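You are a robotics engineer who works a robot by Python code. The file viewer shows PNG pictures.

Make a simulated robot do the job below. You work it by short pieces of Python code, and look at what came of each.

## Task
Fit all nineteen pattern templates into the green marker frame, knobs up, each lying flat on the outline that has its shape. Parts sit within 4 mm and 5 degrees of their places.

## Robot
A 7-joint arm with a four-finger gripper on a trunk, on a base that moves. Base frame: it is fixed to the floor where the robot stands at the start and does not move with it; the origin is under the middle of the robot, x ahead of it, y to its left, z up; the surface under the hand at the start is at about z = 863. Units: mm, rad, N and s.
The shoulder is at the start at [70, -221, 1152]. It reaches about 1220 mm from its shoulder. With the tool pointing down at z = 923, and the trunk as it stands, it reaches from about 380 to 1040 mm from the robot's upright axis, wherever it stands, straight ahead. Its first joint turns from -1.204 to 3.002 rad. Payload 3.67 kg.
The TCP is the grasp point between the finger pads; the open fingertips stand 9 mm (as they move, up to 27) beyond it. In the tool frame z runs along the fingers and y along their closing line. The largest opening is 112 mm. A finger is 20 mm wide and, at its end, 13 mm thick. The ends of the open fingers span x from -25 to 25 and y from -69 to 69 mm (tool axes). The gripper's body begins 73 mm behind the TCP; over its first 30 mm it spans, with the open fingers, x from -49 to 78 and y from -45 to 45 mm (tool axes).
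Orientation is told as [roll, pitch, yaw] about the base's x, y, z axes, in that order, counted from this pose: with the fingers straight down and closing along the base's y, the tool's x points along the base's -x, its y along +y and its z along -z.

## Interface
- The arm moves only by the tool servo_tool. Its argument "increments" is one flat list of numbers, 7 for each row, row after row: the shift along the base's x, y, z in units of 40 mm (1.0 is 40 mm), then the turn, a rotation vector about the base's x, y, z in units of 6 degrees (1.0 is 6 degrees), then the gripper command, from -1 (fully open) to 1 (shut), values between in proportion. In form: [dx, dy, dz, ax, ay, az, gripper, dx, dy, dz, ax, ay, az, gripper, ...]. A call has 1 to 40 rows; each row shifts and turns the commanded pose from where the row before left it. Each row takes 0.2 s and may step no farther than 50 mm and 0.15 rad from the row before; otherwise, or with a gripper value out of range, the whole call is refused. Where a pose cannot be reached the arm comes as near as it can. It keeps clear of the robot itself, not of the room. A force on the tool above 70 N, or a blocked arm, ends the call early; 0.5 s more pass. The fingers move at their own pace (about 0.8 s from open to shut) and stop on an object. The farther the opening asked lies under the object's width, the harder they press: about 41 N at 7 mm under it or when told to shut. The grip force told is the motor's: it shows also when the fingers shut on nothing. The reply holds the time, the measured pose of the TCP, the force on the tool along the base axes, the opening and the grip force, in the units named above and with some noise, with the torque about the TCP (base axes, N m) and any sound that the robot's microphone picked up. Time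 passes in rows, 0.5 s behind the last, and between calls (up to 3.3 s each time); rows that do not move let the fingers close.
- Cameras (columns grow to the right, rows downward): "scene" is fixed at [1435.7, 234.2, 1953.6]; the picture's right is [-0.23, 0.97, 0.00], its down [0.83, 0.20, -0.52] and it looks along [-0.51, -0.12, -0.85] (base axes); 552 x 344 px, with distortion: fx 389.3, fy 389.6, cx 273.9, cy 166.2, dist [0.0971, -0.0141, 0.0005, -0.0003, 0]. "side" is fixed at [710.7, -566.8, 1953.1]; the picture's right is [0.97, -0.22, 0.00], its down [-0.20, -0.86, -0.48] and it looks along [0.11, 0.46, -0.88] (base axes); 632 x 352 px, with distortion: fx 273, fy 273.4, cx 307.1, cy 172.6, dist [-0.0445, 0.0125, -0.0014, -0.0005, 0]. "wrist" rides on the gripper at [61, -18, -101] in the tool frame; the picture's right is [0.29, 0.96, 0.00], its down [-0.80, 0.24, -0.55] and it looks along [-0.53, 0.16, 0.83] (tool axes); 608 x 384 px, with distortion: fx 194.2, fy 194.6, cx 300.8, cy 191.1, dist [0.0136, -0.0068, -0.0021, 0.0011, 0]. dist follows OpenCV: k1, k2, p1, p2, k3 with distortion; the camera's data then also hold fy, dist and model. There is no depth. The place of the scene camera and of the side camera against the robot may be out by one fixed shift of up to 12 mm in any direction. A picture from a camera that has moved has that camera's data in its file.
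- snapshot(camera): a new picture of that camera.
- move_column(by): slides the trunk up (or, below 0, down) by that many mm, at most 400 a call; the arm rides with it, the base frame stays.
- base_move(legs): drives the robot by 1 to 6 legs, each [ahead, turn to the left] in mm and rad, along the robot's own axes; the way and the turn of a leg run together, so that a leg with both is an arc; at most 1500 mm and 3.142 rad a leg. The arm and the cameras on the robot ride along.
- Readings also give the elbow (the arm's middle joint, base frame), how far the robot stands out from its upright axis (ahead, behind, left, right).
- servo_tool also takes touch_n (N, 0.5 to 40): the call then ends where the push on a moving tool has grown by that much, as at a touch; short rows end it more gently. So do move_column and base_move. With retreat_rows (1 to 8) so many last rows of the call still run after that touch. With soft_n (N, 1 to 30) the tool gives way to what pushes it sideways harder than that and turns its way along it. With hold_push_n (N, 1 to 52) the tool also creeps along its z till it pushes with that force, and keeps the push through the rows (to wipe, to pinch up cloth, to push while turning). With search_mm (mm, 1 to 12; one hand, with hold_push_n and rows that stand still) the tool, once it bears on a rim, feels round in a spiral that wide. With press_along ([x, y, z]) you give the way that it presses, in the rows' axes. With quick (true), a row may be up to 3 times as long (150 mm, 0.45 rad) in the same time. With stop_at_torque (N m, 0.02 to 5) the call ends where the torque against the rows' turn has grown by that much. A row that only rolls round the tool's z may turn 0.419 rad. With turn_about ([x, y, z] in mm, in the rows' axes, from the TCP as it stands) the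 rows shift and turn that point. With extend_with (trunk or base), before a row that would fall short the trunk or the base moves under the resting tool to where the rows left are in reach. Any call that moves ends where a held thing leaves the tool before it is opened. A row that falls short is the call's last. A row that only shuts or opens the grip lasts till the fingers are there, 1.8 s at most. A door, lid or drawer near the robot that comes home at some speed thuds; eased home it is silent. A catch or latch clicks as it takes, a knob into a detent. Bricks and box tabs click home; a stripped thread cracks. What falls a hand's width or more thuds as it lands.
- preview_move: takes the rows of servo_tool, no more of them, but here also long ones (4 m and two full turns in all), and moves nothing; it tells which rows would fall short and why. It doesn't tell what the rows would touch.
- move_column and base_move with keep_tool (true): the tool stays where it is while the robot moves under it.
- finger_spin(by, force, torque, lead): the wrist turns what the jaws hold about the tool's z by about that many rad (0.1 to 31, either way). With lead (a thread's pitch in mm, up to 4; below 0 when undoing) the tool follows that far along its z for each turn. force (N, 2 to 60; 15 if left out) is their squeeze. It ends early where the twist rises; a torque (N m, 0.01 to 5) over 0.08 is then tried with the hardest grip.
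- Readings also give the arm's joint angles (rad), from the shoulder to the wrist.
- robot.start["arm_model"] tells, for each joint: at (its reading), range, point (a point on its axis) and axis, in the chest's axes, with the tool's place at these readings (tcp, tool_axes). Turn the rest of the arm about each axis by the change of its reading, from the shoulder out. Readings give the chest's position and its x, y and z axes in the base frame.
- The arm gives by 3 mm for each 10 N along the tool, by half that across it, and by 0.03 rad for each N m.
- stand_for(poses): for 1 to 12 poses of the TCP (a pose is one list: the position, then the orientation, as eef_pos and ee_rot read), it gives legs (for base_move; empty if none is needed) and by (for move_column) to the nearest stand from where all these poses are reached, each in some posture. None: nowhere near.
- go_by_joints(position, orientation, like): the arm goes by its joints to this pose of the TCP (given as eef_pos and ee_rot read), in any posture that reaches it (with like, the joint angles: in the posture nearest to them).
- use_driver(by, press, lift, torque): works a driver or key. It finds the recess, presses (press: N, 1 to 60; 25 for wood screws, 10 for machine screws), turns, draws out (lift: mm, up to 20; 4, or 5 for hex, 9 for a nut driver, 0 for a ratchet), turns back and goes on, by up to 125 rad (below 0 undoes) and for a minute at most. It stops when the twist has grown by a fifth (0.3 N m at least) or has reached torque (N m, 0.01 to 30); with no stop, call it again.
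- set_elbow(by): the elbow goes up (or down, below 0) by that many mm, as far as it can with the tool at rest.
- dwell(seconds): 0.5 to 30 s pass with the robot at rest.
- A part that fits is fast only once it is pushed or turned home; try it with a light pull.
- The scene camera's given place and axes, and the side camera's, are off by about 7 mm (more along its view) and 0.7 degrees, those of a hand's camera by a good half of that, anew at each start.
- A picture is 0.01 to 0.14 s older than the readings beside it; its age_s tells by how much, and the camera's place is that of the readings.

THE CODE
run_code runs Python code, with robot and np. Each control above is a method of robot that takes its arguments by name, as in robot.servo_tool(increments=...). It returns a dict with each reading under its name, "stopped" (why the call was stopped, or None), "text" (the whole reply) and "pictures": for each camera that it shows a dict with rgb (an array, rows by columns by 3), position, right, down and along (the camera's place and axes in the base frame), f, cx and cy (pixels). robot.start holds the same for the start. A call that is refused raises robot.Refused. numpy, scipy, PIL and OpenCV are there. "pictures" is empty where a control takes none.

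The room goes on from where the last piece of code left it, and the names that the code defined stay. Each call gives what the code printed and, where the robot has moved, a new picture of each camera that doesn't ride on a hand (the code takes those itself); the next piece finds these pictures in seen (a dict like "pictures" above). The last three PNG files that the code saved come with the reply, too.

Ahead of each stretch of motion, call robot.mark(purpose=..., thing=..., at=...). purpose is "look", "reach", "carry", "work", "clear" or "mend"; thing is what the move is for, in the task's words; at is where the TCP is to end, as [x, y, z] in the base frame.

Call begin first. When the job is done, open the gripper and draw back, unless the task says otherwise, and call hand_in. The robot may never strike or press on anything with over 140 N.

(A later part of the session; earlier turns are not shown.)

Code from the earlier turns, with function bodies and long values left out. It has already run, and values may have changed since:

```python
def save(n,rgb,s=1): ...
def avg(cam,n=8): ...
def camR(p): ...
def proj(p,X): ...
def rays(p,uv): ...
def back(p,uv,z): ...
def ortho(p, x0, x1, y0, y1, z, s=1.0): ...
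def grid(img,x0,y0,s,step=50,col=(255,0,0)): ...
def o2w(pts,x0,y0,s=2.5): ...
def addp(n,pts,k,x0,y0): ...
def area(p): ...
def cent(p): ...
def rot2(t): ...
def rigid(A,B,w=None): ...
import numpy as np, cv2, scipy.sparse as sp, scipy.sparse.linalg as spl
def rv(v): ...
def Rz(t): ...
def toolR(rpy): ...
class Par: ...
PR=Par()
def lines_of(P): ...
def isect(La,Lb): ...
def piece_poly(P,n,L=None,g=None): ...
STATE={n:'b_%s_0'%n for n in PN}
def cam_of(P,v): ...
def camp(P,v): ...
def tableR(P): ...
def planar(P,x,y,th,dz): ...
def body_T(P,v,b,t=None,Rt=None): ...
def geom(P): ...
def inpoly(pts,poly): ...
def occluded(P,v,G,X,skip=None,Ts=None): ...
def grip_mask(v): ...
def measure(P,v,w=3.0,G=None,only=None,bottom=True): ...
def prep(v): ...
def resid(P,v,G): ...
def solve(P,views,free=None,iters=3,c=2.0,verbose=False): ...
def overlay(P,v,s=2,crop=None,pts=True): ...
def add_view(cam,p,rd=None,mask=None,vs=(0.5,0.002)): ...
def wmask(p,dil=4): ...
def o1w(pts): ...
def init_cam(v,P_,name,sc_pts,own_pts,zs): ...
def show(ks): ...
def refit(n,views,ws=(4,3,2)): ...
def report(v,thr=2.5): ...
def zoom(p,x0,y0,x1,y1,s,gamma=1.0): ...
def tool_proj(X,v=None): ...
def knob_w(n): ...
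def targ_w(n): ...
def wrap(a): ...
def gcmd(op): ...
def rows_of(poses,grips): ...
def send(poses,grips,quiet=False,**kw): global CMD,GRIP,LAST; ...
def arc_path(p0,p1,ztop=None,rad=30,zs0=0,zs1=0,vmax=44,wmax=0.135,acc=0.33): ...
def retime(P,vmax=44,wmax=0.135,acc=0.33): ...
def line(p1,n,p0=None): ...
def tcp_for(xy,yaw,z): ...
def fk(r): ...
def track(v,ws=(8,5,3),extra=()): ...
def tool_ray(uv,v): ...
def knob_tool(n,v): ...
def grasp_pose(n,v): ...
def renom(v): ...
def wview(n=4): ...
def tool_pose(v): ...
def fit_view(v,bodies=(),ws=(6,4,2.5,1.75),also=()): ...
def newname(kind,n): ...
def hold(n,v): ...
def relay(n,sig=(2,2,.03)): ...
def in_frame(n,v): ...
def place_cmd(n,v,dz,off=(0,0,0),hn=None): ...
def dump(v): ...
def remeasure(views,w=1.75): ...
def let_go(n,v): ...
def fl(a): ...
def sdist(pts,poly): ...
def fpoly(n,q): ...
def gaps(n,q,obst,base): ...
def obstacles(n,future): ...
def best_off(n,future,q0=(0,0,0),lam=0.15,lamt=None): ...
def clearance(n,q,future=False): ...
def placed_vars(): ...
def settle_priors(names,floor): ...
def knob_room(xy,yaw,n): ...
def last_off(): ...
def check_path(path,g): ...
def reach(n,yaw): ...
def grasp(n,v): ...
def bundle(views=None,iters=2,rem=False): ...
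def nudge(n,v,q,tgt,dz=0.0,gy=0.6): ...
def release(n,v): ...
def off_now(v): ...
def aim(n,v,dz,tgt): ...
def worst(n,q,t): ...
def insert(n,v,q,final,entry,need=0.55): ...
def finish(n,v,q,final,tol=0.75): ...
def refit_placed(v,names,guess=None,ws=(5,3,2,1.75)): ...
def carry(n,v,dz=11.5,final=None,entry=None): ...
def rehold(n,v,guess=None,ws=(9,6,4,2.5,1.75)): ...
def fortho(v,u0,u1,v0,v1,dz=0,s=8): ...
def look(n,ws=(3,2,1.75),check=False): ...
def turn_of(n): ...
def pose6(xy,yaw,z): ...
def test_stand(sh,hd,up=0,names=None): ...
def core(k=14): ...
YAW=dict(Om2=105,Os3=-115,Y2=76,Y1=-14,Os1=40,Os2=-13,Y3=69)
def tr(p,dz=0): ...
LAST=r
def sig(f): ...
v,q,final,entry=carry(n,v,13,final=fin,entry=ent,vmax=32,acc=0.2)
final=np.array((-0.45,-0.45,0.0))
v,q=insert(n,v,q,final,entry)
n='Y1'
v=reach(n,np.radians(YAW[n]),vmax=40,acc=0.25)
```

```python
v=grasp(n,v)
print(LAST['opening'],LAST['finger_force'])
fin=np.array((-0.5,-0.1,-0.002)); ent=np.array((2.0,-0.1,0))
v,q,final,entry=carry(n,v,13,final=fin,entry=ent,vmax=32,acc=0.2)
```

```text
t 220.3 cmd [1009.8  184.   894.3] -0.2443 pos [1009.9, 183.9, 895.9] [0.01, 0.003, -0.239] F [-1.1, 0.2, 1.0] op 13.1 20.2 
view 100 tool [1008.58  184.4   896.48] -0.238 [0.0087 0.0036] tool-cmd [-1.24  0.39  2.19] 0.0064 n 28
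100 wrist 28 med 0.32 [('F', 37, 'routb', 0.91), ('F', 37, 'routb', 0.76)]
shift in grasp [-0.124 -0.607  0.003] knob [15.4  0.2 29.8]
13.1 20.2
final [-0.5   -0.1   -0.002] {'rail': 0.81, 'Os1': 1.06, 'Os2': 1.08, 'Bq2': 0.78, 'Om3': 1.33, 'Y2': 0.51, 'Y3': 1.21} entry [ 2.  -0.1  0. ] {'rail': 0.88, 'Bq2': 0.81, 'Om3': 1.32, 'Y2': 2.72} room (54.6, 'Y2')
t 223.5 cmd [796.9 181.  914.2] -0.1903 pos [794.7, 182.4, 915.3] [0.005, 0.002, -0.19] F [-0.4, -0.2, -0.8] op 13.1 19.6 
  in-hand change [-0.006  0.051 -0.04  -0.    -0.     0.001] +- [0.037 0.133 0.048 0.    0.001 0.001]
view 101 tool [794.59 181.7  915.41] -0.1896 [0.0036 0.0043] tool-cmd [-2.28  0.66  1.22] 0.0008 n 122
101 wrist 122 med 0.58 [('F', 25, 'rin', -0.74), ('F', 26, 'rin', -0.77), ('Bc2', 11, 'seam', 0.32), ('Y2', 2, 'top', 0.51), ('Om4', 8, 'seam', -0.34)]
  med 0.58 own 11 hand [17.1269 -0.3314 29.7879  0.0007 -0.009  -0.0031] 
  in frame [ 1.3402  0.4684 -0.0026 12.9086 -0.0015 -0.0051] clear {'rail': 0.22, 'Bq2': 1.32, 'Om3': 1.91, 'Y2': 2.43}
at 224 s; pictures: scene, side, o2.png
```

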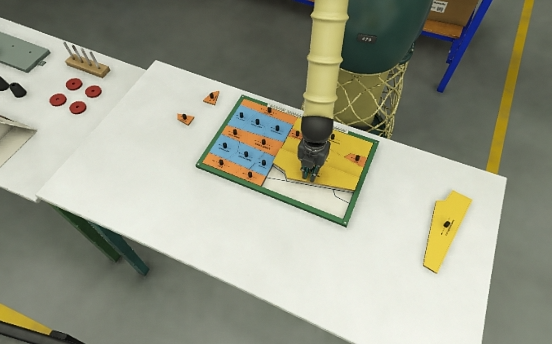

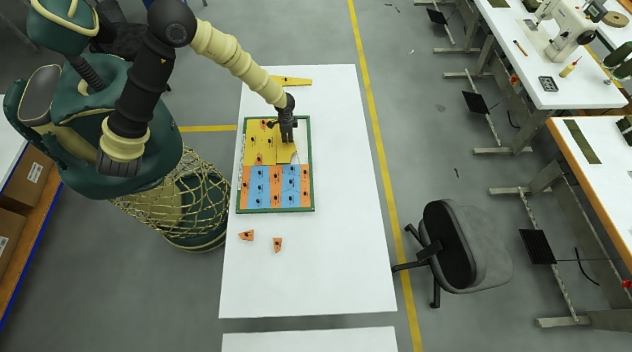

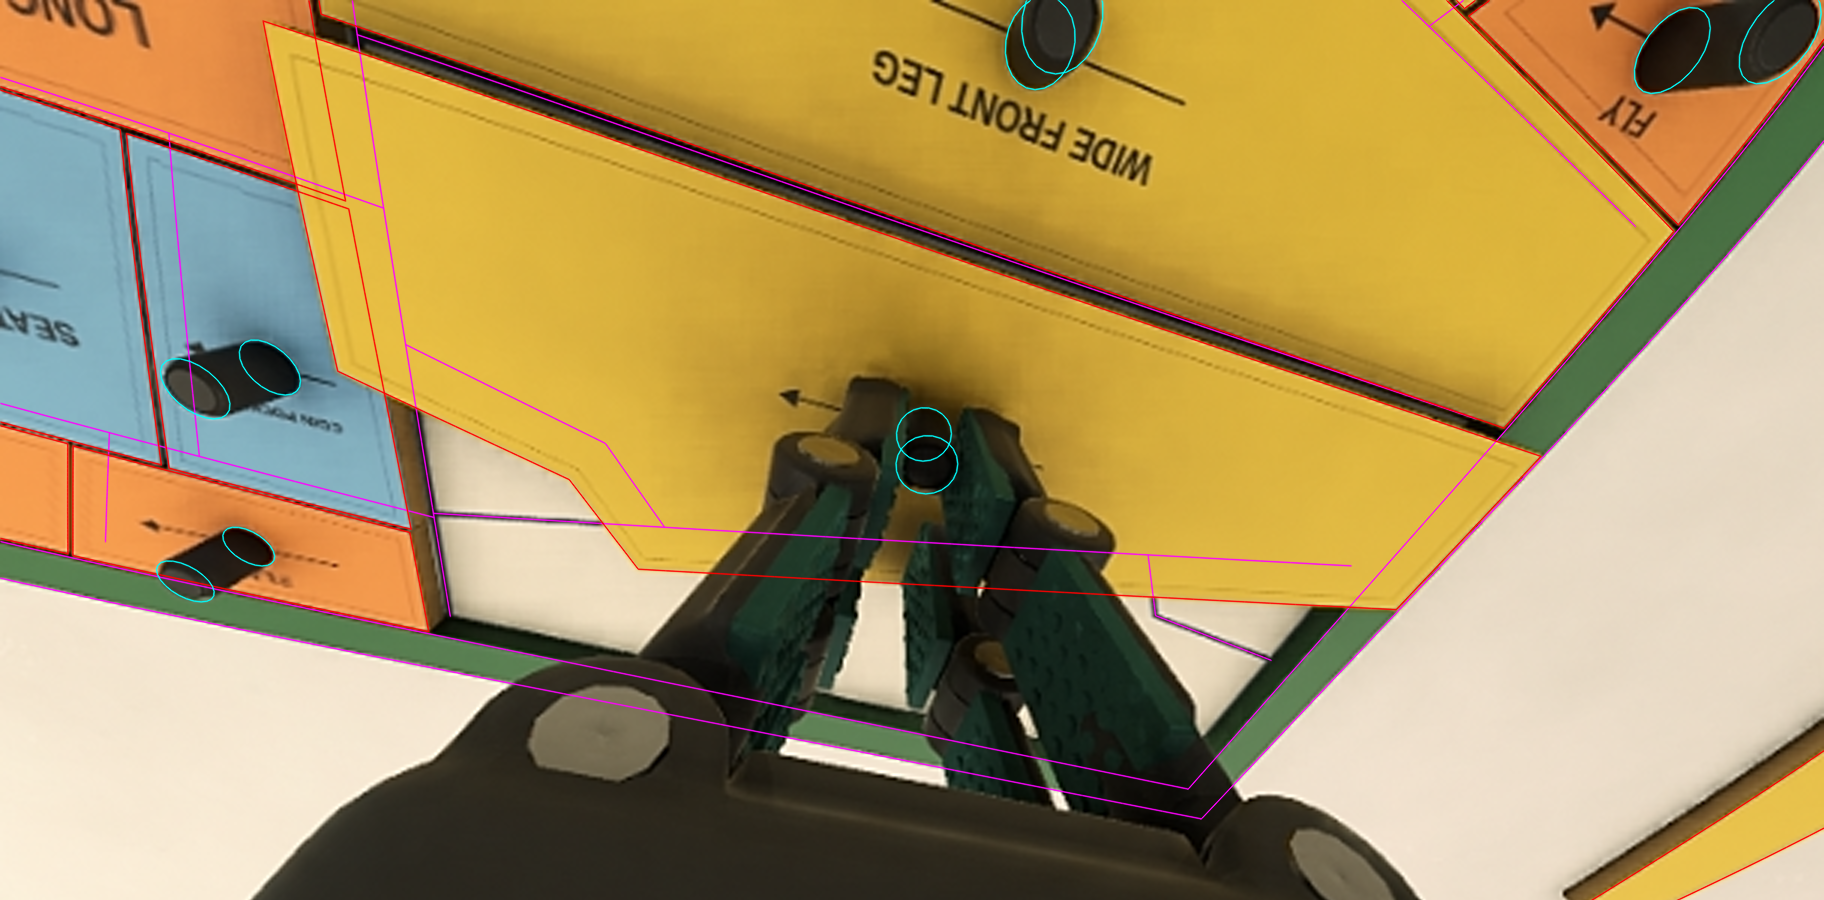

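```python
v,q=insert(n,v,q,final,entry)
```

```text
line up [ 0.4921 -0.504  -2.7083  0.0012]
t 224.4 cmd [797.4 180.5 911.5] -0.1891 pos [793.4, 181.6, 913.3] [0.003, 0.002, -0.19] F [-0.2, -0.3, -1.5] op 13.1 19.4 
view 102 tool [794.92 181.48 913.06] -0.1895 [0.0033 0.0042] tool-cmd [-2.44  0.95  1.57] -0.0004 n 122
102 wrist 122 med 0.6 [('F', 25, 'rin', -0.75), ('F', 26, 'rin', -0.81), ('Bc2', 11, 'seam', 0.43), ('Y2', 2, 'top', 0.51)]
  med 0.59 own 11 hand [17.134  -0.3315 29.7697  0.0008 -0.0087 -0.0029] 
  in frame [ 1.6981  0.3113 -0.0025 10.5723 -0.0015 -0.0052] clear {'rail': 0.38, 'Bq2': 1.17, 'Om3': 1.75, 'Y2': 2.77}
line up [ 0.1497 -0.3042 -0.3722  0.0002]
t 225.0 cmd [797.5 180.2 911.1] -0.1889 pos [793.7, 181.3, 912.9] [0.005, 0.002, -0.19] F [0.7, -0.5, -0.3] op 13.1 19.7 
view 103 tool [795.24 181.13 912.75] -0.1896 [0.0032 0.0043] tool-cmd [-2.27  0.9   1.63] -0.0007 n 122
103 wrist 122 med 0.63 [('F', 25, 'rin', -0.74), ('F', 26, 'rin', -0.81), ('Bc2', 11, 'seam', 0.43), ('Y2', 2, 'top', 0.47)]
  med 0.62 own 11 hand [17.1357 -0.3317 29.7622  0.0008 -0.0087 -0.0028] 
  in frame [ 2.0691  0.0237 -0.0025 10.2731 -0.0017 -0.0052] clear {'rail': 0.67, 'Bq2': 0.88, 'Om3': 1.47, 'Y2': 3.15}
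down [ -2.5117   0.3124 -10.5737  -0.0016]
t 226.4 cmd [795.  180.5 900.5] -0.1906 pos [791.0, 181.4, 901.9] [0.005, 0.002, -0.19] F [0.4, 0.6, -0.7] op 13.1 20.0 
view 104 tool [792.85 181.32 902.41] -0.1896 [0.0041 0.0049] tool-cmd [-2.15  0.77  1.87] 0.0009 n 116
104 wrist 116 med 0.84 [('F', 25, 'rin', -0.69), ('F', 26, 'rin', -0.83), ('Y1', 2, 'top', 0.53), ('Y1', 3, 'top', 0.69), ('Y1', 3, 'top', 0.72), ('Y1', 5, 'top', -0.73), ('Y1', 5, 'top', -0.6), ('Y1', 12, 'seam', -0.36), ('Y1', 12, 'seam', -0.37), ('Y1', 13, 'seam', -0.28), ('Y1', 14, 'seam', 0.56), ('Y1', 15, 'seam', 0.71), ('Y1', 15, 'seam', 0.67), ('Y1', 17, 'seam', -0.81), ('Y1', 17, 'seam', -0.78), ('Y2', 2, 'top', 0.59)]
  med 0.65 own 11 hand [17.1411 -0.317  29.7431  0.0005 -0.0083 -0.002 ] 
  in frame [-0.335  -0.193  -0.0028 -0.0389 -0.0032 -0.0039] clear {'rail': 0.87, 'Bq2': 0.66, 'Om3': 1.25, 'Y2': 0.79}
  worst vertex 0.3 torque [0.07, -0.02, -0.01]
at 226 s; pictures: scene, side, o2.png
```

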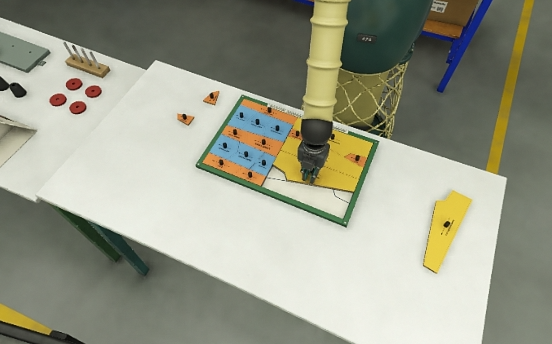

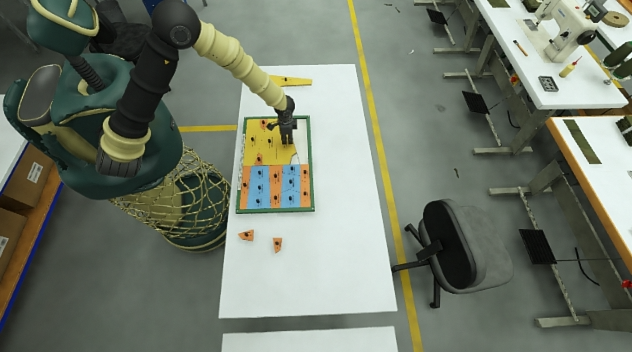

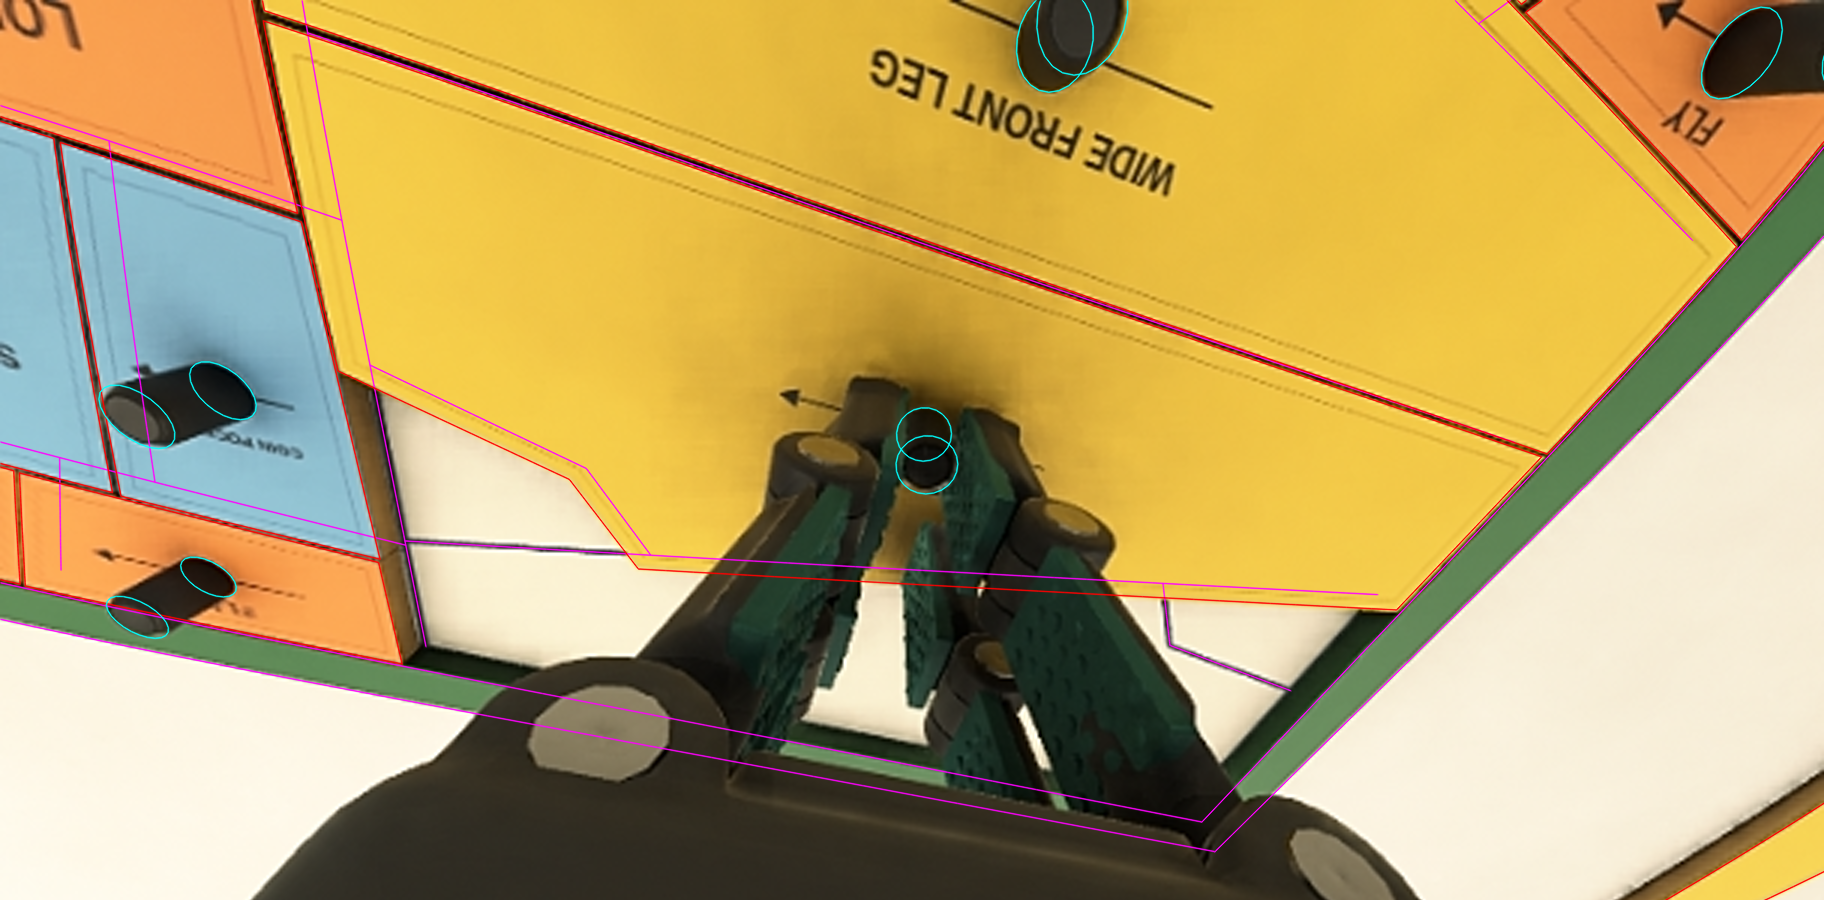

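```python
v=finish(n,v,q,final,tol=1.2)
bundle(core())
for m in ['Y2','Y1','Om3','Bq2','Om2']: print(m,np.round(PR[STATE[m]],3))
for n in ['Os1','Os2']:
    print(n, 'turn',np.degrees(turn_of(n)), 'knob', knob_w(n),'targ',targ_w(n))
    for f in [(0,0,0),(-0.5,0,0),(-0.8,-0.3,0),(1.8,0,0)]: print(f,clearance(n,np.array(f),True))
    print(best_off(n,True))
    print(np.round(piece_poly(PR,n),1))
    for yd in range(YAW[n]-45,YAW[n]+46,15): print(yd, round(yd+np.degrees(turn_of(n))), knob_room(targ_w(n),np.radians(yd)+turn_of(n),n))
```

```text
t 227.7 cmd [795.  180.5 938.5] -0.1906 pos [791.8, 182.5, 939.6] [0.005, 0.002, -0.19] F [0.2, 1.3, -0.5] op 28.5 0.1 
view 105 tool [792.82 182.08 940.19] -0.1892 [0.0041 0.0049] tool-cmd [-2.18  1.54  1.64] 0.0013 n 130
105 wrist 130 med 0.55 [('F', 25, 'rin', -0.63), ('F', 26, 'rin', -0.64), ('Om4', 10, 'seam', 0.26)]
placed Y1 [-0.335  -0.193  -0.0028] -> [-0.2583 -0.1243 -0.0028] {'rail': 0.81, 'Bq2': 0.77, 'Om3': 1.27, 'Y2': 0.93} | neighbours moved {'Bq2': [0.072, -0.053, -0.002], 'Om3': [-0.052, 0.05, -0.0], 'Y2': [-0.006, 0.014, 0.0]}
bundle 48 0.512 9 s {'z0': 858.4, 'zq': 0.71, 'zs': 5.39, 'th': 8.14, 'hr': 13.99, 'wr': 15.23, 'hu': 150.74, 'hv': 240.84, 'g': 0.48, 'eb': 0.71, 'sl': 3.55} [-1.3189  0.7236 -0.6204  0.0079  0.0054  0.0012] [722.1928  96.3891  -0.1862]
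Y2 [-0.539  0.105 -0.004]
Y1 [-0.26  -0.143 -0.003]
Om3 [-0.23  -0.824  0.008]
Bq2 [-0.094 -0.087  0.004]
Om2 [-0.138 -0.373  0.   ]
Os1 turn -92.23709654603152 knob [ 546.70232908 -227.41018937  866.58640109] targ [806.65642305  75.38572091]
(0, 0, 0) {'Bq2': 0.76, 'Om2': 2.57, 'Y1': 0.83, 'Y3': 0.81}
(-0.5, 0, 0) {'Bq2': 0.76, 'Om2': 3.01, 'Y1': 0.53, 'Y3': 1.3}
(-0.8, -0.3, 0) {'Bq2': 0.46, 'Om2': 3.18, 'Y1': 0.51, 'Y3': 1.65}
(1.8, 0, 0) {'Bq2': 0.75, 'Om2': 1.3, 'Y1': 1.94, 'Y3': -0.95}
[-0.08139319  0.00281205 -0.00202906]
[[ 23.7 -21.9]
 [  9.4  41.8]
 [-11.8  25.3]
 [-23.8 -21.9]]
-5 -97 (3.6, 'Bq2')
10 -82 (-2.4, 'Bq2')
25 -67 (2.0, 'Bq2')
40 -52 (9.7, 'Bq2')
55 -37 (14.3, 'Bq2')
70 -22 (15.2, 'Bq2')
85 -7 (13.8, 'Bq2')
Os2 turn 2.1338005027948395 knob [ 660.27552062 -288.38840665  866.62267971] targ [831.70686094 294.79875563]
(0, 0, 0) {'rail': 0.79, 'Y1': 0.72, 'Y3': 0.81}
(-0.5, 0, 0) {'rail': 0.79, 'Y1': 0.23, 'Y3': 1.09}
(-0.8, -0.3, 0) {'rail': 1.09, 'Y1': -0.13, 'Y3': 1.02}
(1.8, 0, 0) {'rail': 0.79, 'Y1': 2.47, 'Y3': -0.98}
[-0.01457488  0.03362841 -0.00168006]
[[ 13.8 -24.1]
 [ 19.7  23.2]
 [-19.2  23.2]
 [ -5.6 -37.6]]
-58 -56 (71.9, 'Y1')
-43 -41 (81.2, 'Y1')
-28 -26 (85.2, 'Y1')
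-13 -11 (83.7, 'Y1')
2 4 (84.6, 'Y1')
17 19 (88.4, 'Y1')
32 34 (94.5, 'Y1')
at 228 s; pictures: scene, side, o3.png
```

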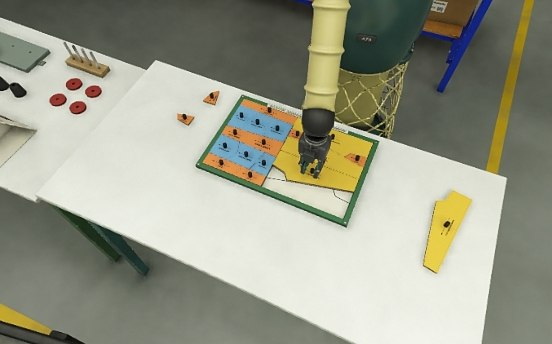

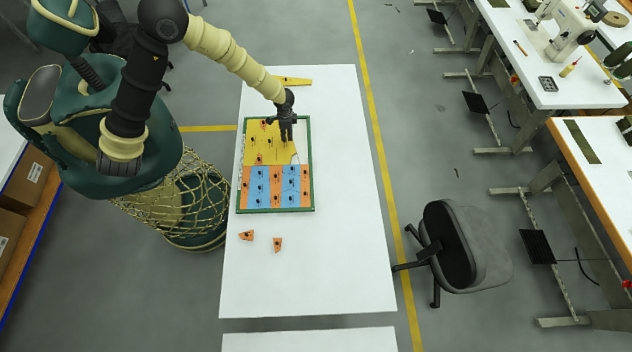

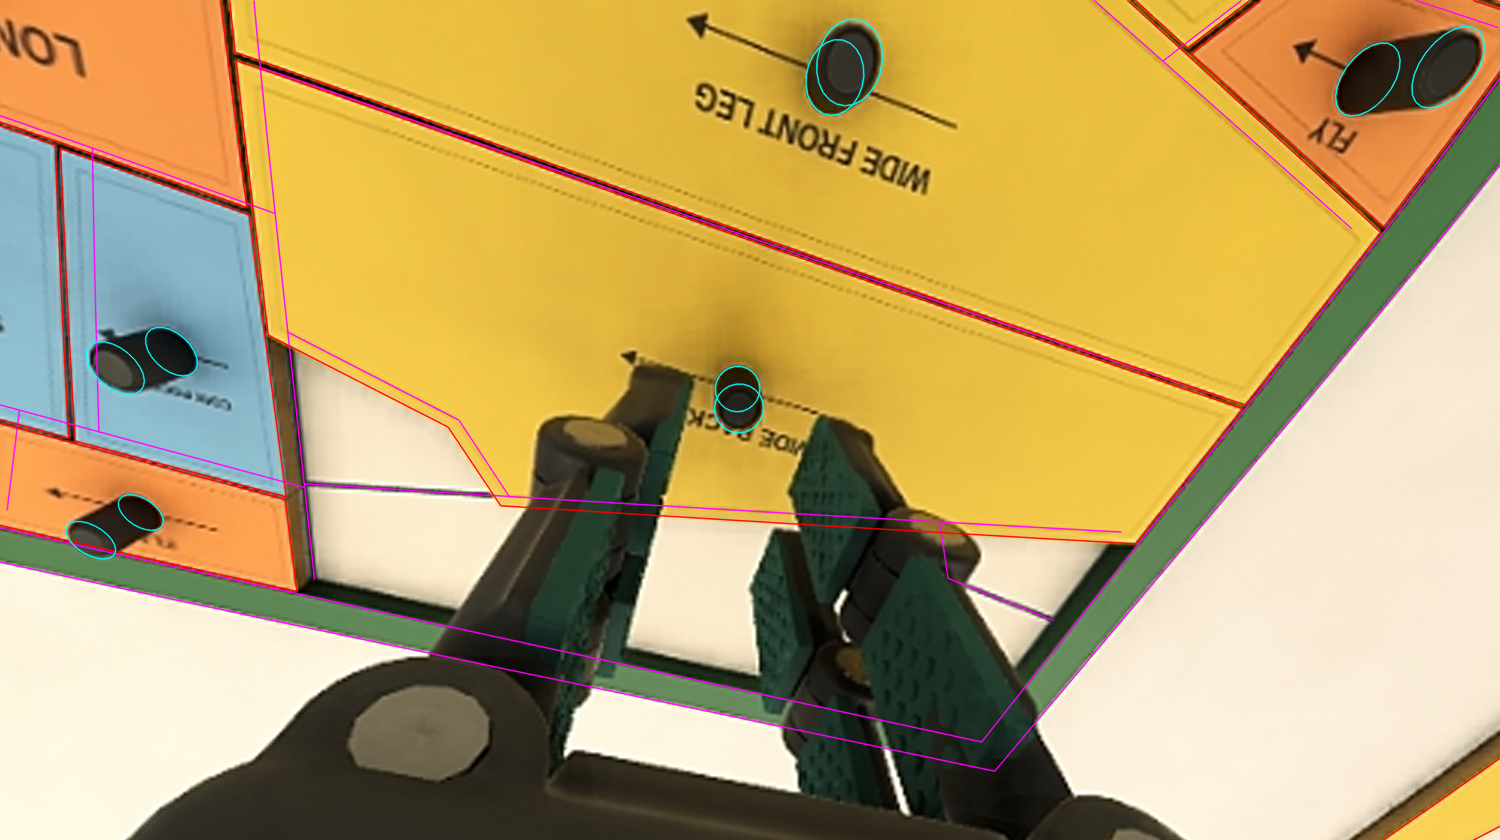

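```python
n='Os1'; YAW[n]=60; HOLD=gcmd(9.8)
v=reach(n,np.radians(YAW[n]),vmax=40,acc=0.25)
print(LAST['chest axes'],LAST['joint angles'])
```

```text
room pick (91.4, 'Os2')
t 231.2 cmd [ 556.5 -216.   932.8] 1.0472 pos [554.1, -216.1, 934.5] [0.007, 0.0, 1.047] F [0.0, -0.1, 0.0] op 28.5 0.0 
view 106 tool [ 554.7  -215.62  934.86] 1.048 [0.0067 0.0031] tool-cmd [-1.76  0.37  2.03] 0.0008 n 60
106 wrist 60 med 0.5 [('F', 24, 'rin', 0.64), ('F', 25, 'rin', -0.67), ('F', 25, 'rin', -0.69), ('Os1', 8, 'seam', -0.78), ('Os2', 9, 'seam', 0.28), ('Om4', 2, 'top', -0.46)]
med 0.5 own edges 8 rms px 0.21 max 0.78 moved [-0.226  0.139 -0.001] knob [14.   0.8 68.3]
[[1.0, -0.0077, 0.0001], [0.0077, 1.0, 0.0005], [-0.0001, -0.0005, 1.0]] [2.897, 0.508, -0.469, 2.346, -0.792, -0.459, -0.923]
at 231 s; pictures: scene, side, o1.png
```

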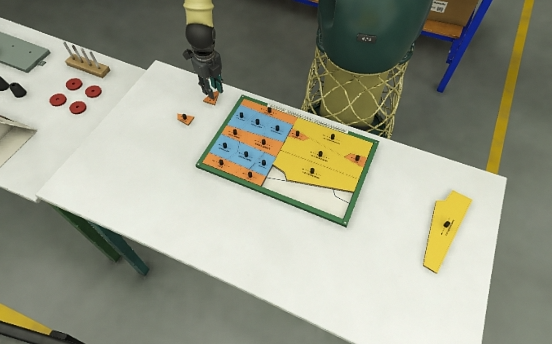

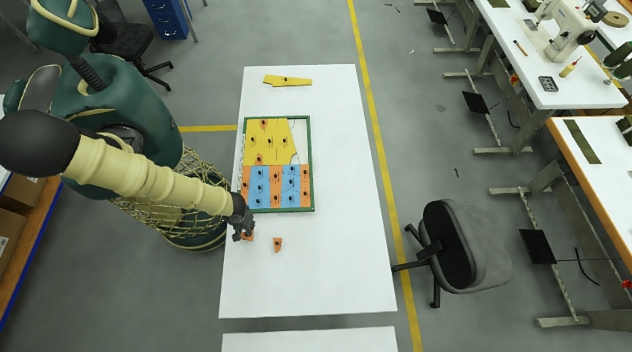

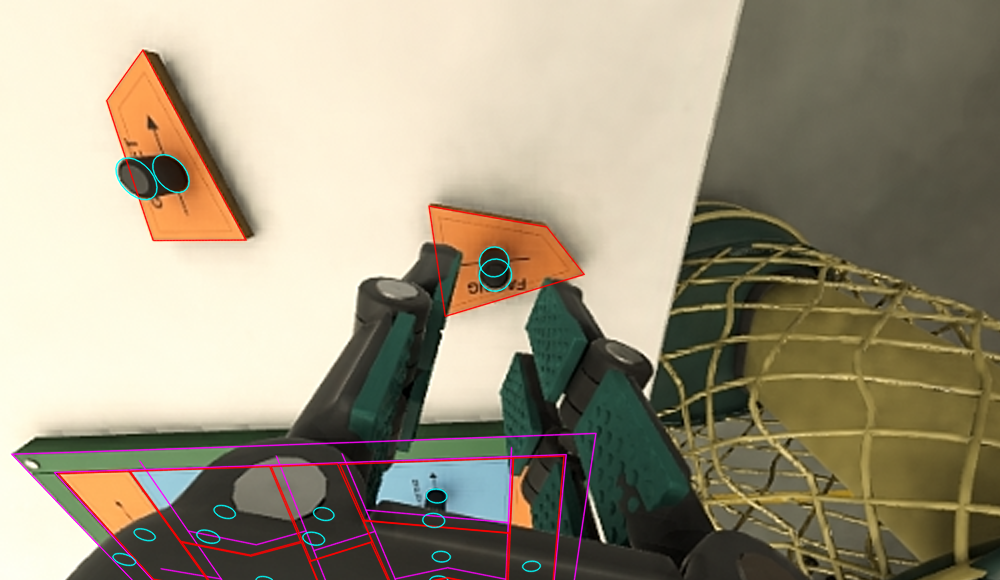

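```python
v=grasp(n,v)
print(LAST['opening'],LAST['finger_force'])
fin=np.array((-0.45,0.0,0.0)); ent=np.array((2.2,0.5,0))
v,q,final,entry=carry(n,v,13,final=fin,entry=ent,vmax=32,acc=0.2)
```

```text
t 233.0 cmd [ 556.8 -215.2  894.3] 1.0472 pos [554.6, -214.3, 895.3] [0.007, 0.002, 1.047] F [-0.5, 0.0, 2.4] op 13.1 13.3 
view 107 tool [ 555.15 -214.91  896.5 ] 1.0476 [0.0071 0.0055] tool-cmd [-1.66  0.26  2.2 ] 0.0004 n 50
107 wrist 50 med 0.79 [('F', 24, 'rin', -0.72), ('F', 25, 'rin', -0.64), ('F', 25, 'rin', -0.65), ('Os1', 2, 'top', 0.57), ('Os2', 6, 'bot', -0.47)]
shift in grasp [ 0.788 -0.251  0.009] knob [14.7  0.3 30. ]
13.1 13.3
final [-0.45  0.    0.  ] {'Bq2': 0.76, 'Om2': 2.97, 'Y1': 0.56, 'Y3': 1.25} entry [2.2 0.5 0. ] {'Bq2': 1.25, 'Om2': 1.69, 'Y1': 1.79} room (14.9, 'Bq2')
t 237.7 cmd [823.3  66.5 914.2] -0.5719 pos [820.8, 67.8, 914.7] [0.005, -0.001, -0.569] F [0.2, -0.1, -0.2] op 13.1 13.0 
  in-hand change [ 0.111  0.023 -0.565 -0.002 -0.012 -0.018] +- [0.13  0.071 0.486 0.005 0.018 0.023]
view 108 tool [820.83  67.77 915.83] -0.5691 [0.0058 0.001 ] tool-cmd [-2.52  1.25  1.67] 0.0028 n 138
108 wrist 138 med 0.68 [('Om2', 11, 'seam', 0.32)]
  med 0.69 own 7 hand [14.3583 -2.391  29.8845  0.3832 -0.0072 -0.0064] 
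  in frame [ 1.801   1.0827  0.0003 13.2955  0.0042 -0.0031] clear {'Bq2': 1.84, 'Om2': 2.34, 'Y1': 1.08}
at 238 s; pictures: scene, side, o2.png
```

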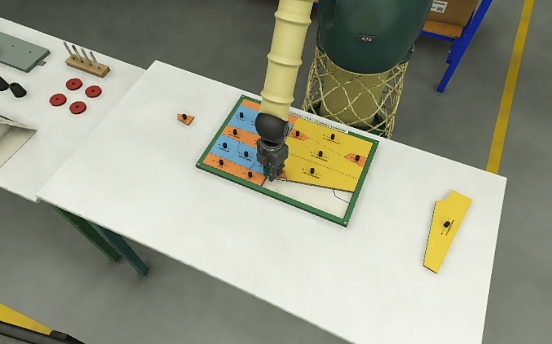

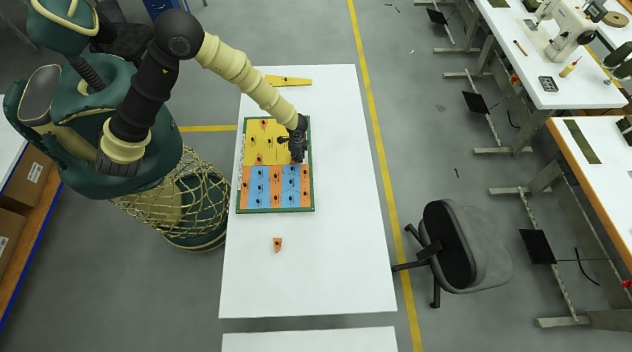

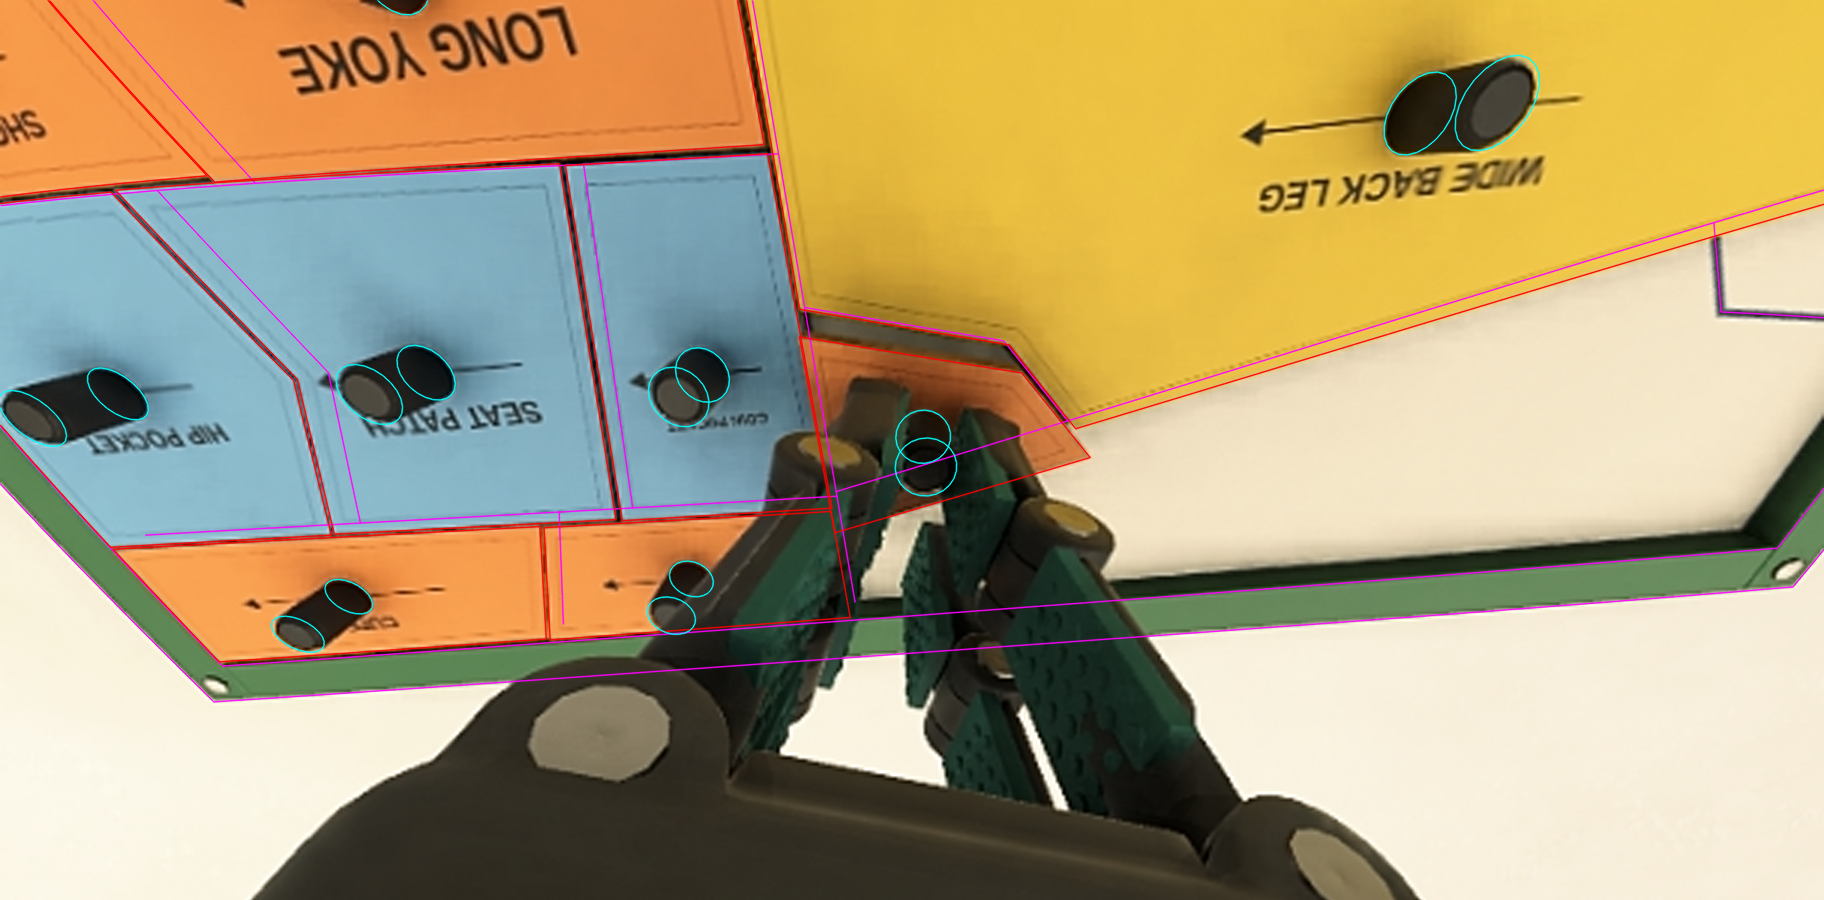

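```python
v,q=insert(n,v,q,final,entry)
```

```text
down [ -2.4746  -0.5312 -13.5957  -0.0002]
t 239.3 cmd [820.9  66.  900.6] -0.5721 pos [818.8, 67.4, 902.9] [0.005, -0.001, -0.569] F [0.3, 0.4, 0.5] op 13.1 12.9 
view 109 tool [818.72  67.28 902.35] -0.569 [0.0062 0.001 ] tool-cmd [-2.15  1.28  1.79] 0.0031 n 134
109 wrist 134 med 0.75 [('Bv2', 13, 'seam', -0.32)]
  med 0.74 own 7 hand [14.3404 -2.3711 29.882   0.3838 -0.0072 -0.0074] 
  in frame [-0.1537  0.2322  0.0009 -0.1791  0.0054 -0.0031] clear {'Bq2': 1.01, 'Om2': 2.81, 'Y1': 0.52}
  worst vertex 0.41 torque [-0.04, -0.01, 0.01]
at 239 s; pictures: scene, side, o2.png
```

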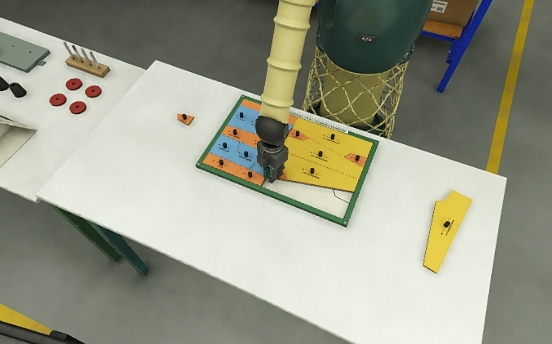

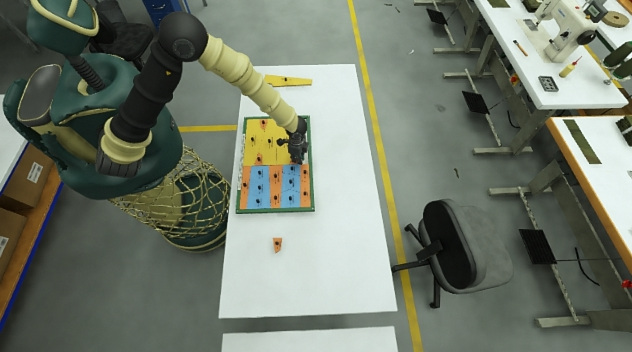

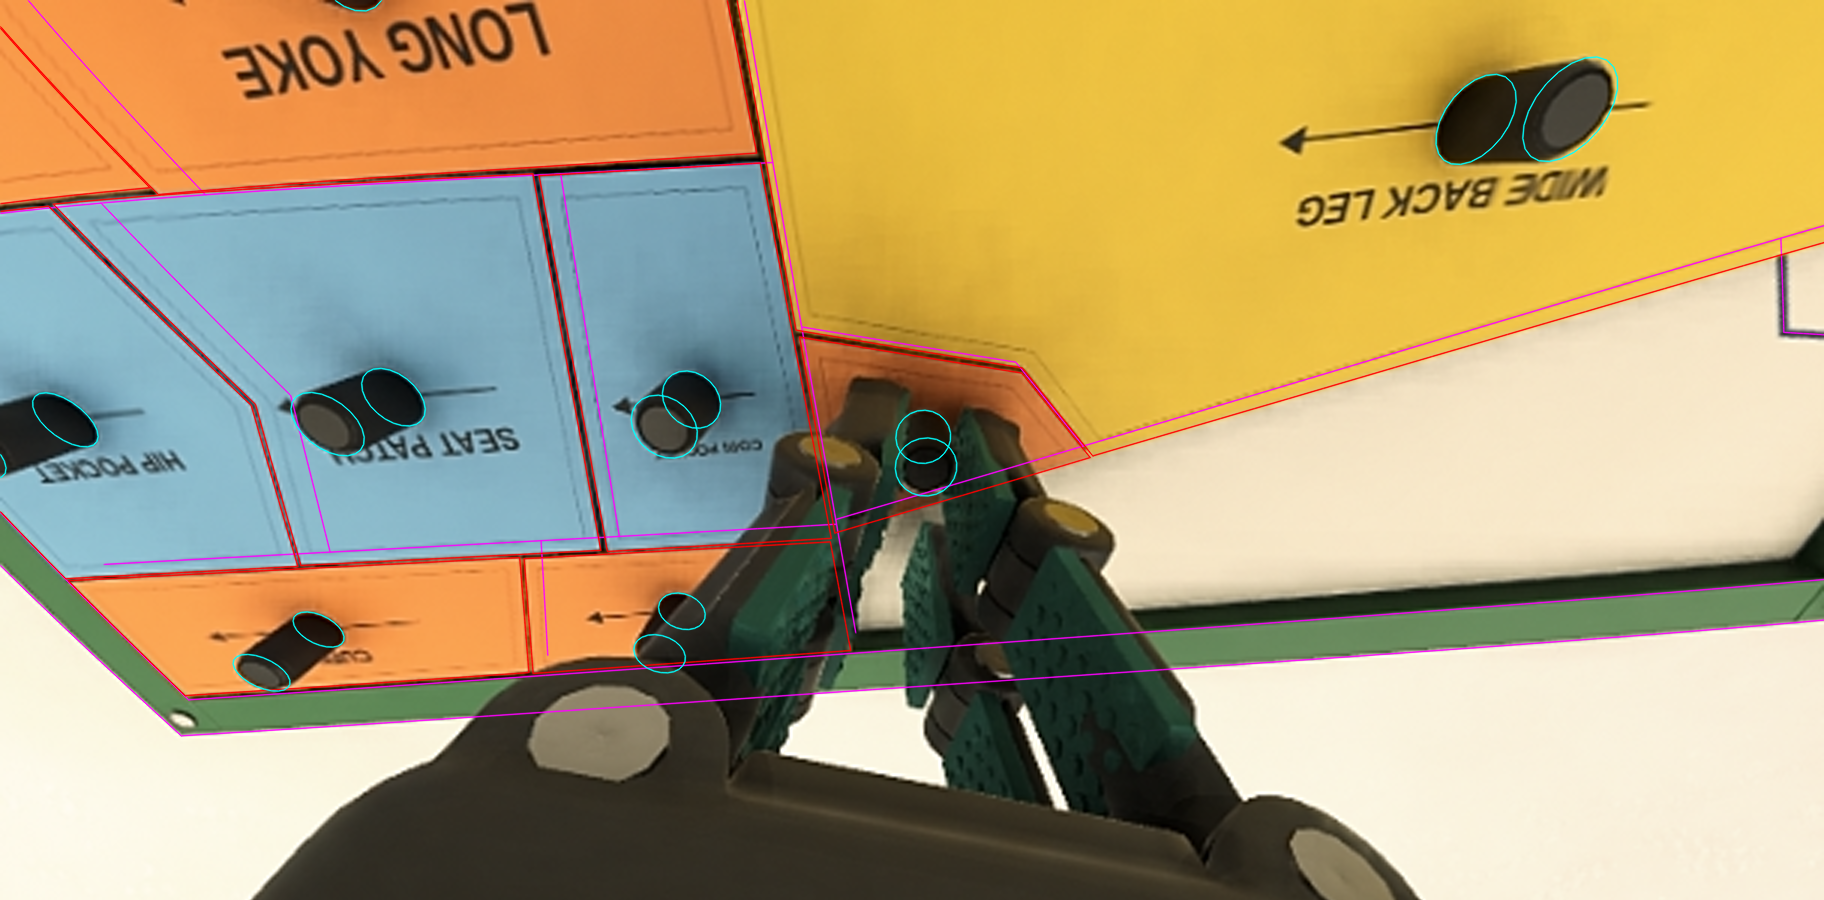

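```python
v=finish(n,v,q,final,tol=1.0)
bundle(core())
for m in ['Y1','Os1','Bq2','Om2']: print(m,np.round(PR[STATE[m]],3))
print(clearance('Y3',np.zeros(3),True))
assert np.all(np.abs(PR[STATE['Os1']][:2])<1.0)
n='Os2'
v=reach(n,np.radians(YAW[n]),vmax=40,acc=0.25)
print(LAST['chest axes'],LAST['joint angles'])
```

```text
t 240.6 cmd [820.9  66.  938.6] -0.5721 pos [818.6, 67.0, 940.4] [0.005, -0.001, -0.569] F [-0.5, -0.4, -0.5] op 28.0 0.0 
view 110 tool [819.11  67.35 940.59] -0.569 [0.0062 0.0004] tool-cmd [-1.76  1.36  2.02] 0.0031 n 140
110 wrist 140 med 0.65 [('Bc2', 10, 'seam', 0.28)]
placed Os1 [-0.1537  0.2322  0.0009] -> [-0.2875  0.1835  0.0042] {'Bq2': 0.98, 'Om2': 3.05, 'Y1': 0.38} | neighbours moved {'Bq2': [-0.023, 0.029, 0.001], 'Om2': [-0.058, -0.303, -0.002], 'Y1': [-0.015, 0.003, -0.0]}
bundle 50 0.512 9 s {'z0': 858.34, 'zq': 0.72, 'zs': 5.38, 'th': 8.14, 'hr': 13.96, 'wr': 15.23, 'hu': 150.75, 'hv': 240.86, 'g': 0.49, 'eb': 0.71, 'sl': 3.54} [-1.3017  0.7191 -0.5875  0.0078  0.0055  0.0013] [722.1579  96.3868  -0.1862]
Y1 [-0.27  -0.139 -0.003]
Os1 [-0.274  0.182  0.004]
Bq2 [-0.111 -0.061  0.005]
Om2 [-0.187 -0.676 -0.002]
{'rail': 0.8, 'Os1': 0.95, 'Os2': 0.83, 'Bq2': 0.71, 'Om2': 1.47, 'Y1': 0.89}
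room pick (99, None)
t 243.8 cmd [ 676.6 -293.1  932.3] -0.2269 pos [675.5, -291.7, 933.9] [0.008, -0.001, -0.226] F [-0.6, 0.0, -1.2] op 28.0 0.1 
view 111 tool [ 675.74 -292.21  934.18] -0.2277 [ 0.0067 -0.    ] tool-cmd [-0.87  0.92  1.85] -0.0008 n 132
111 wrist 132 med 0.66 [('F', 25, 'rin', -0.5), ('Bc2', 2, 'top', -0.48), ('Bv2', 1, 'top', -0.58), ('Bq2', 3, 'top', -0.46), ('Om2', 3, 'top', -0.55)]
med 0.66 own edges 8 rms px 0.08 max 0.18 moved [ 0.028  0.182 -0.003] knob [16.  -0.1 67.6]
[[1.0, -0.0076, -0.0002], [0.0076, 1.0, 0.0005], [0.0002, -0.0005, 1.0]] [2.66, 0.414, -0.463, 2.011, -0.211, -0.529, -0.199]
at 244 s; pictures: scene, side, o3.png, o1.png
```

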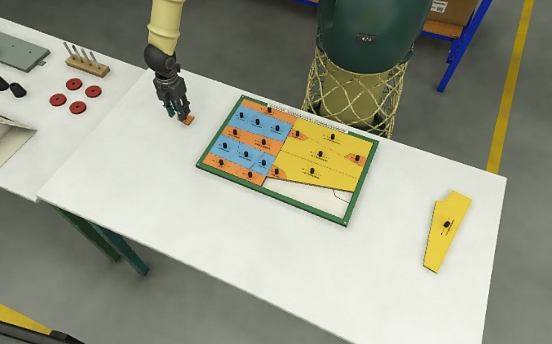

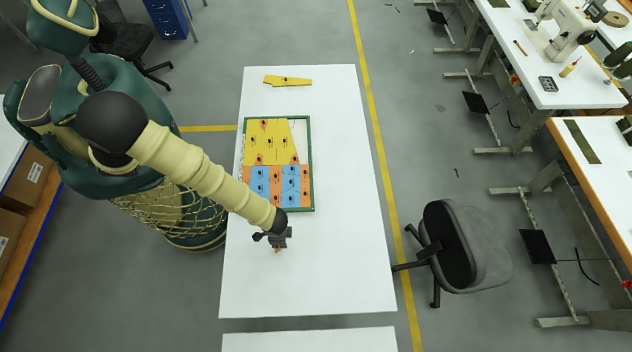

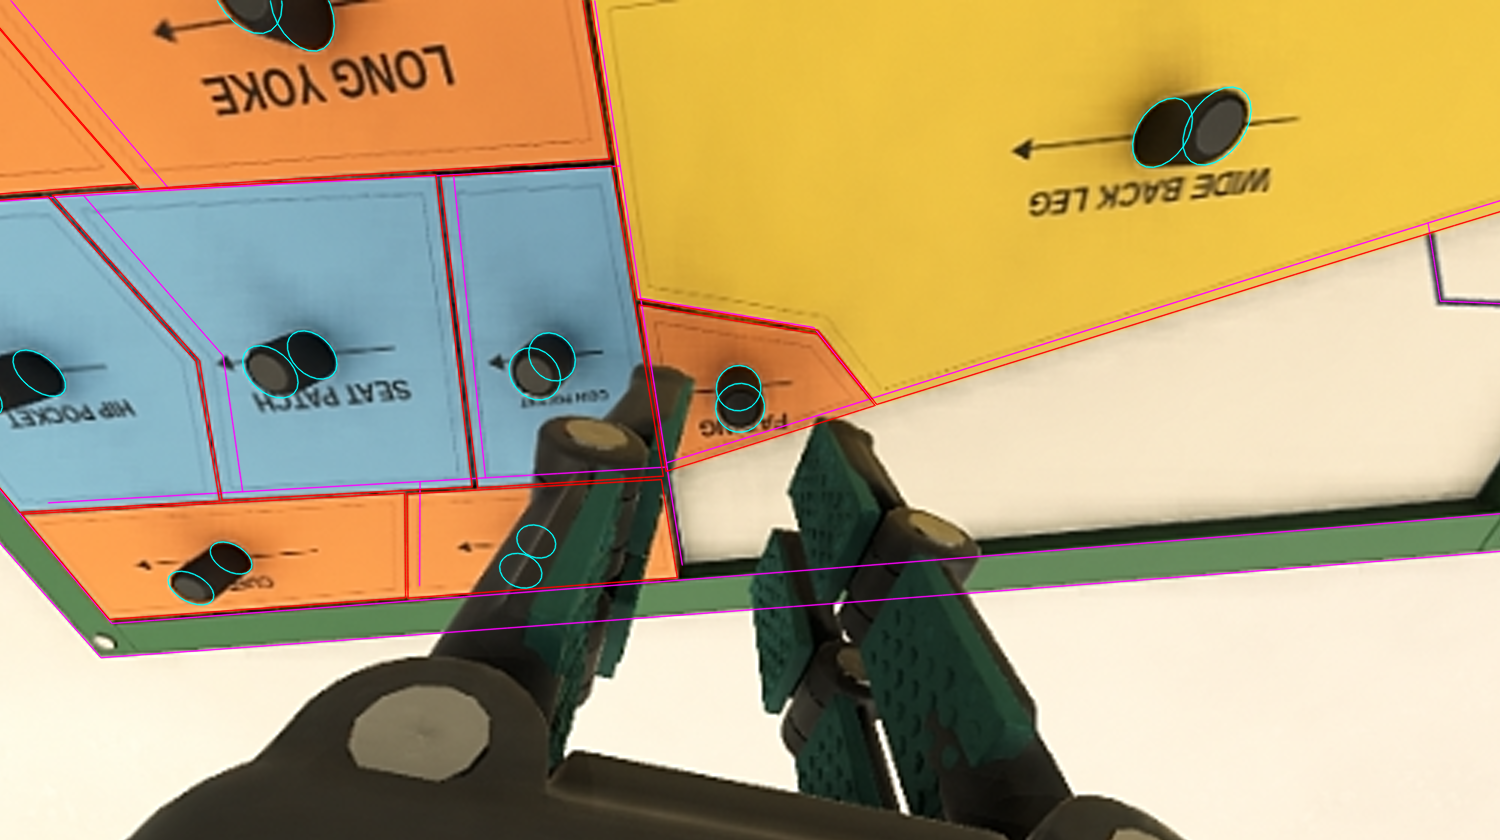

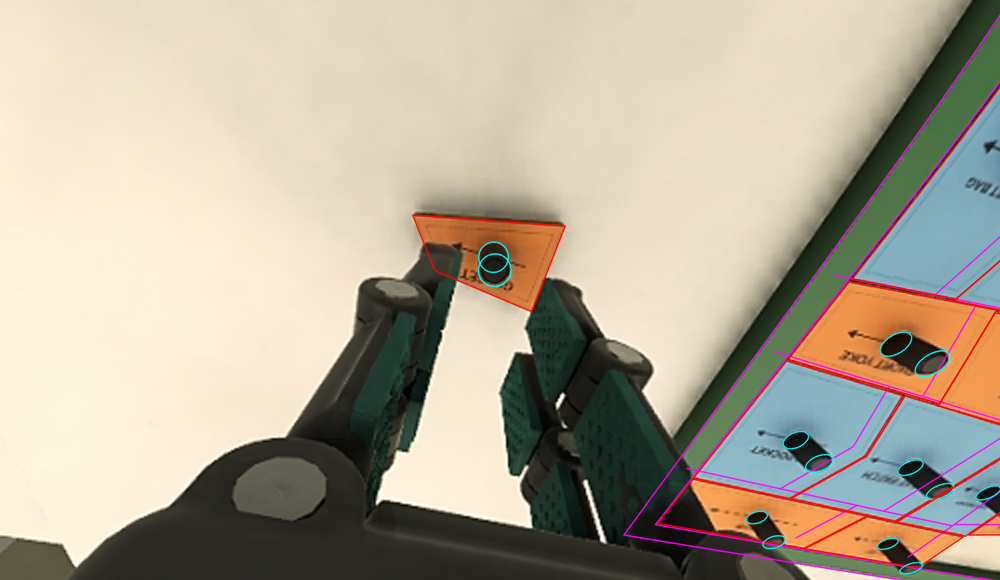

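```python
v=grasp(n,v)
print(LAST['opening'],LAST['finger_force'])
fin=np.array((-0.45,0.35,0.0)); ent=np.array((1.8,-1.2,0))
v,q,final,entry=carry(n,v,13,final=fin,entry=ent,vmax=32,acc=0.2)
```

```text
t 245.6 cmd [ 675.4 -293.7  894.5] -0.2269 pos [673.1, -293.2, 896.0] [0.008, 0.003, -0.228] F [0.4, -0.6, -0.6] op 13.0 14.7 
view 112 tool [ 674.4  -292.6   896.34] -0.2278 [0.0065 0.0021] tool-cmd [-1.04  1.08  1.84] -0.0009 n 100
112 wrist 100 med 0.65 [('Bc2', 2, 'top', -0.46), ('Bq2', 3, 'top', -0.56), ('Bq2', 3, 'top', -0.62)]
shift in grasp [ 0.065 -0.666  0.   ] knob [14.5  0.2 29.8]
13.0 14.7
final [-0.45  0.35  0.  ] {'rail': 0.45, 'Y1': 0.34, 'Y3': 1.32} entry [ 1.8 -1.2  0. ] {'rail': 2.0, 'Y1': 2.2} room (83.7, 'Y1')
t 251.2 cmd [849.8 289.4 913.8] -0.1898 pos [847.9, 290.8, 916.0] [0.01, 0.004, -0.193] F [-0.2, -0.1, -0.3] op 13.0 14.4 
  in-hand change [ 0.163  0.021 -0.542 -0.001 -0.001 -0.005] +- [0.113 0.117 0.285 0.007 0.027 0.024]
view 113 tool [848.24 290.59 915.27] -0.1928 [0.0089 0.0047] tool-cmd [-1.55  1.2   1.42] -0.003 n 60
113 wrist 60 med 0.45 [('Os1', 1, 'top', -0.67)]
  med 0.46 own 5 hand [15.858   1.4185 29.4789  0.0002 -0.0065 -0.0023] 
  in frame [ 2.266  -0.4675 -0.0064 13.3437 -0.0027  0.0027] clear {'rail': 1.14, 'Y1': 2.78}
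at 251 s; pictures: scene, side, o2.png
```

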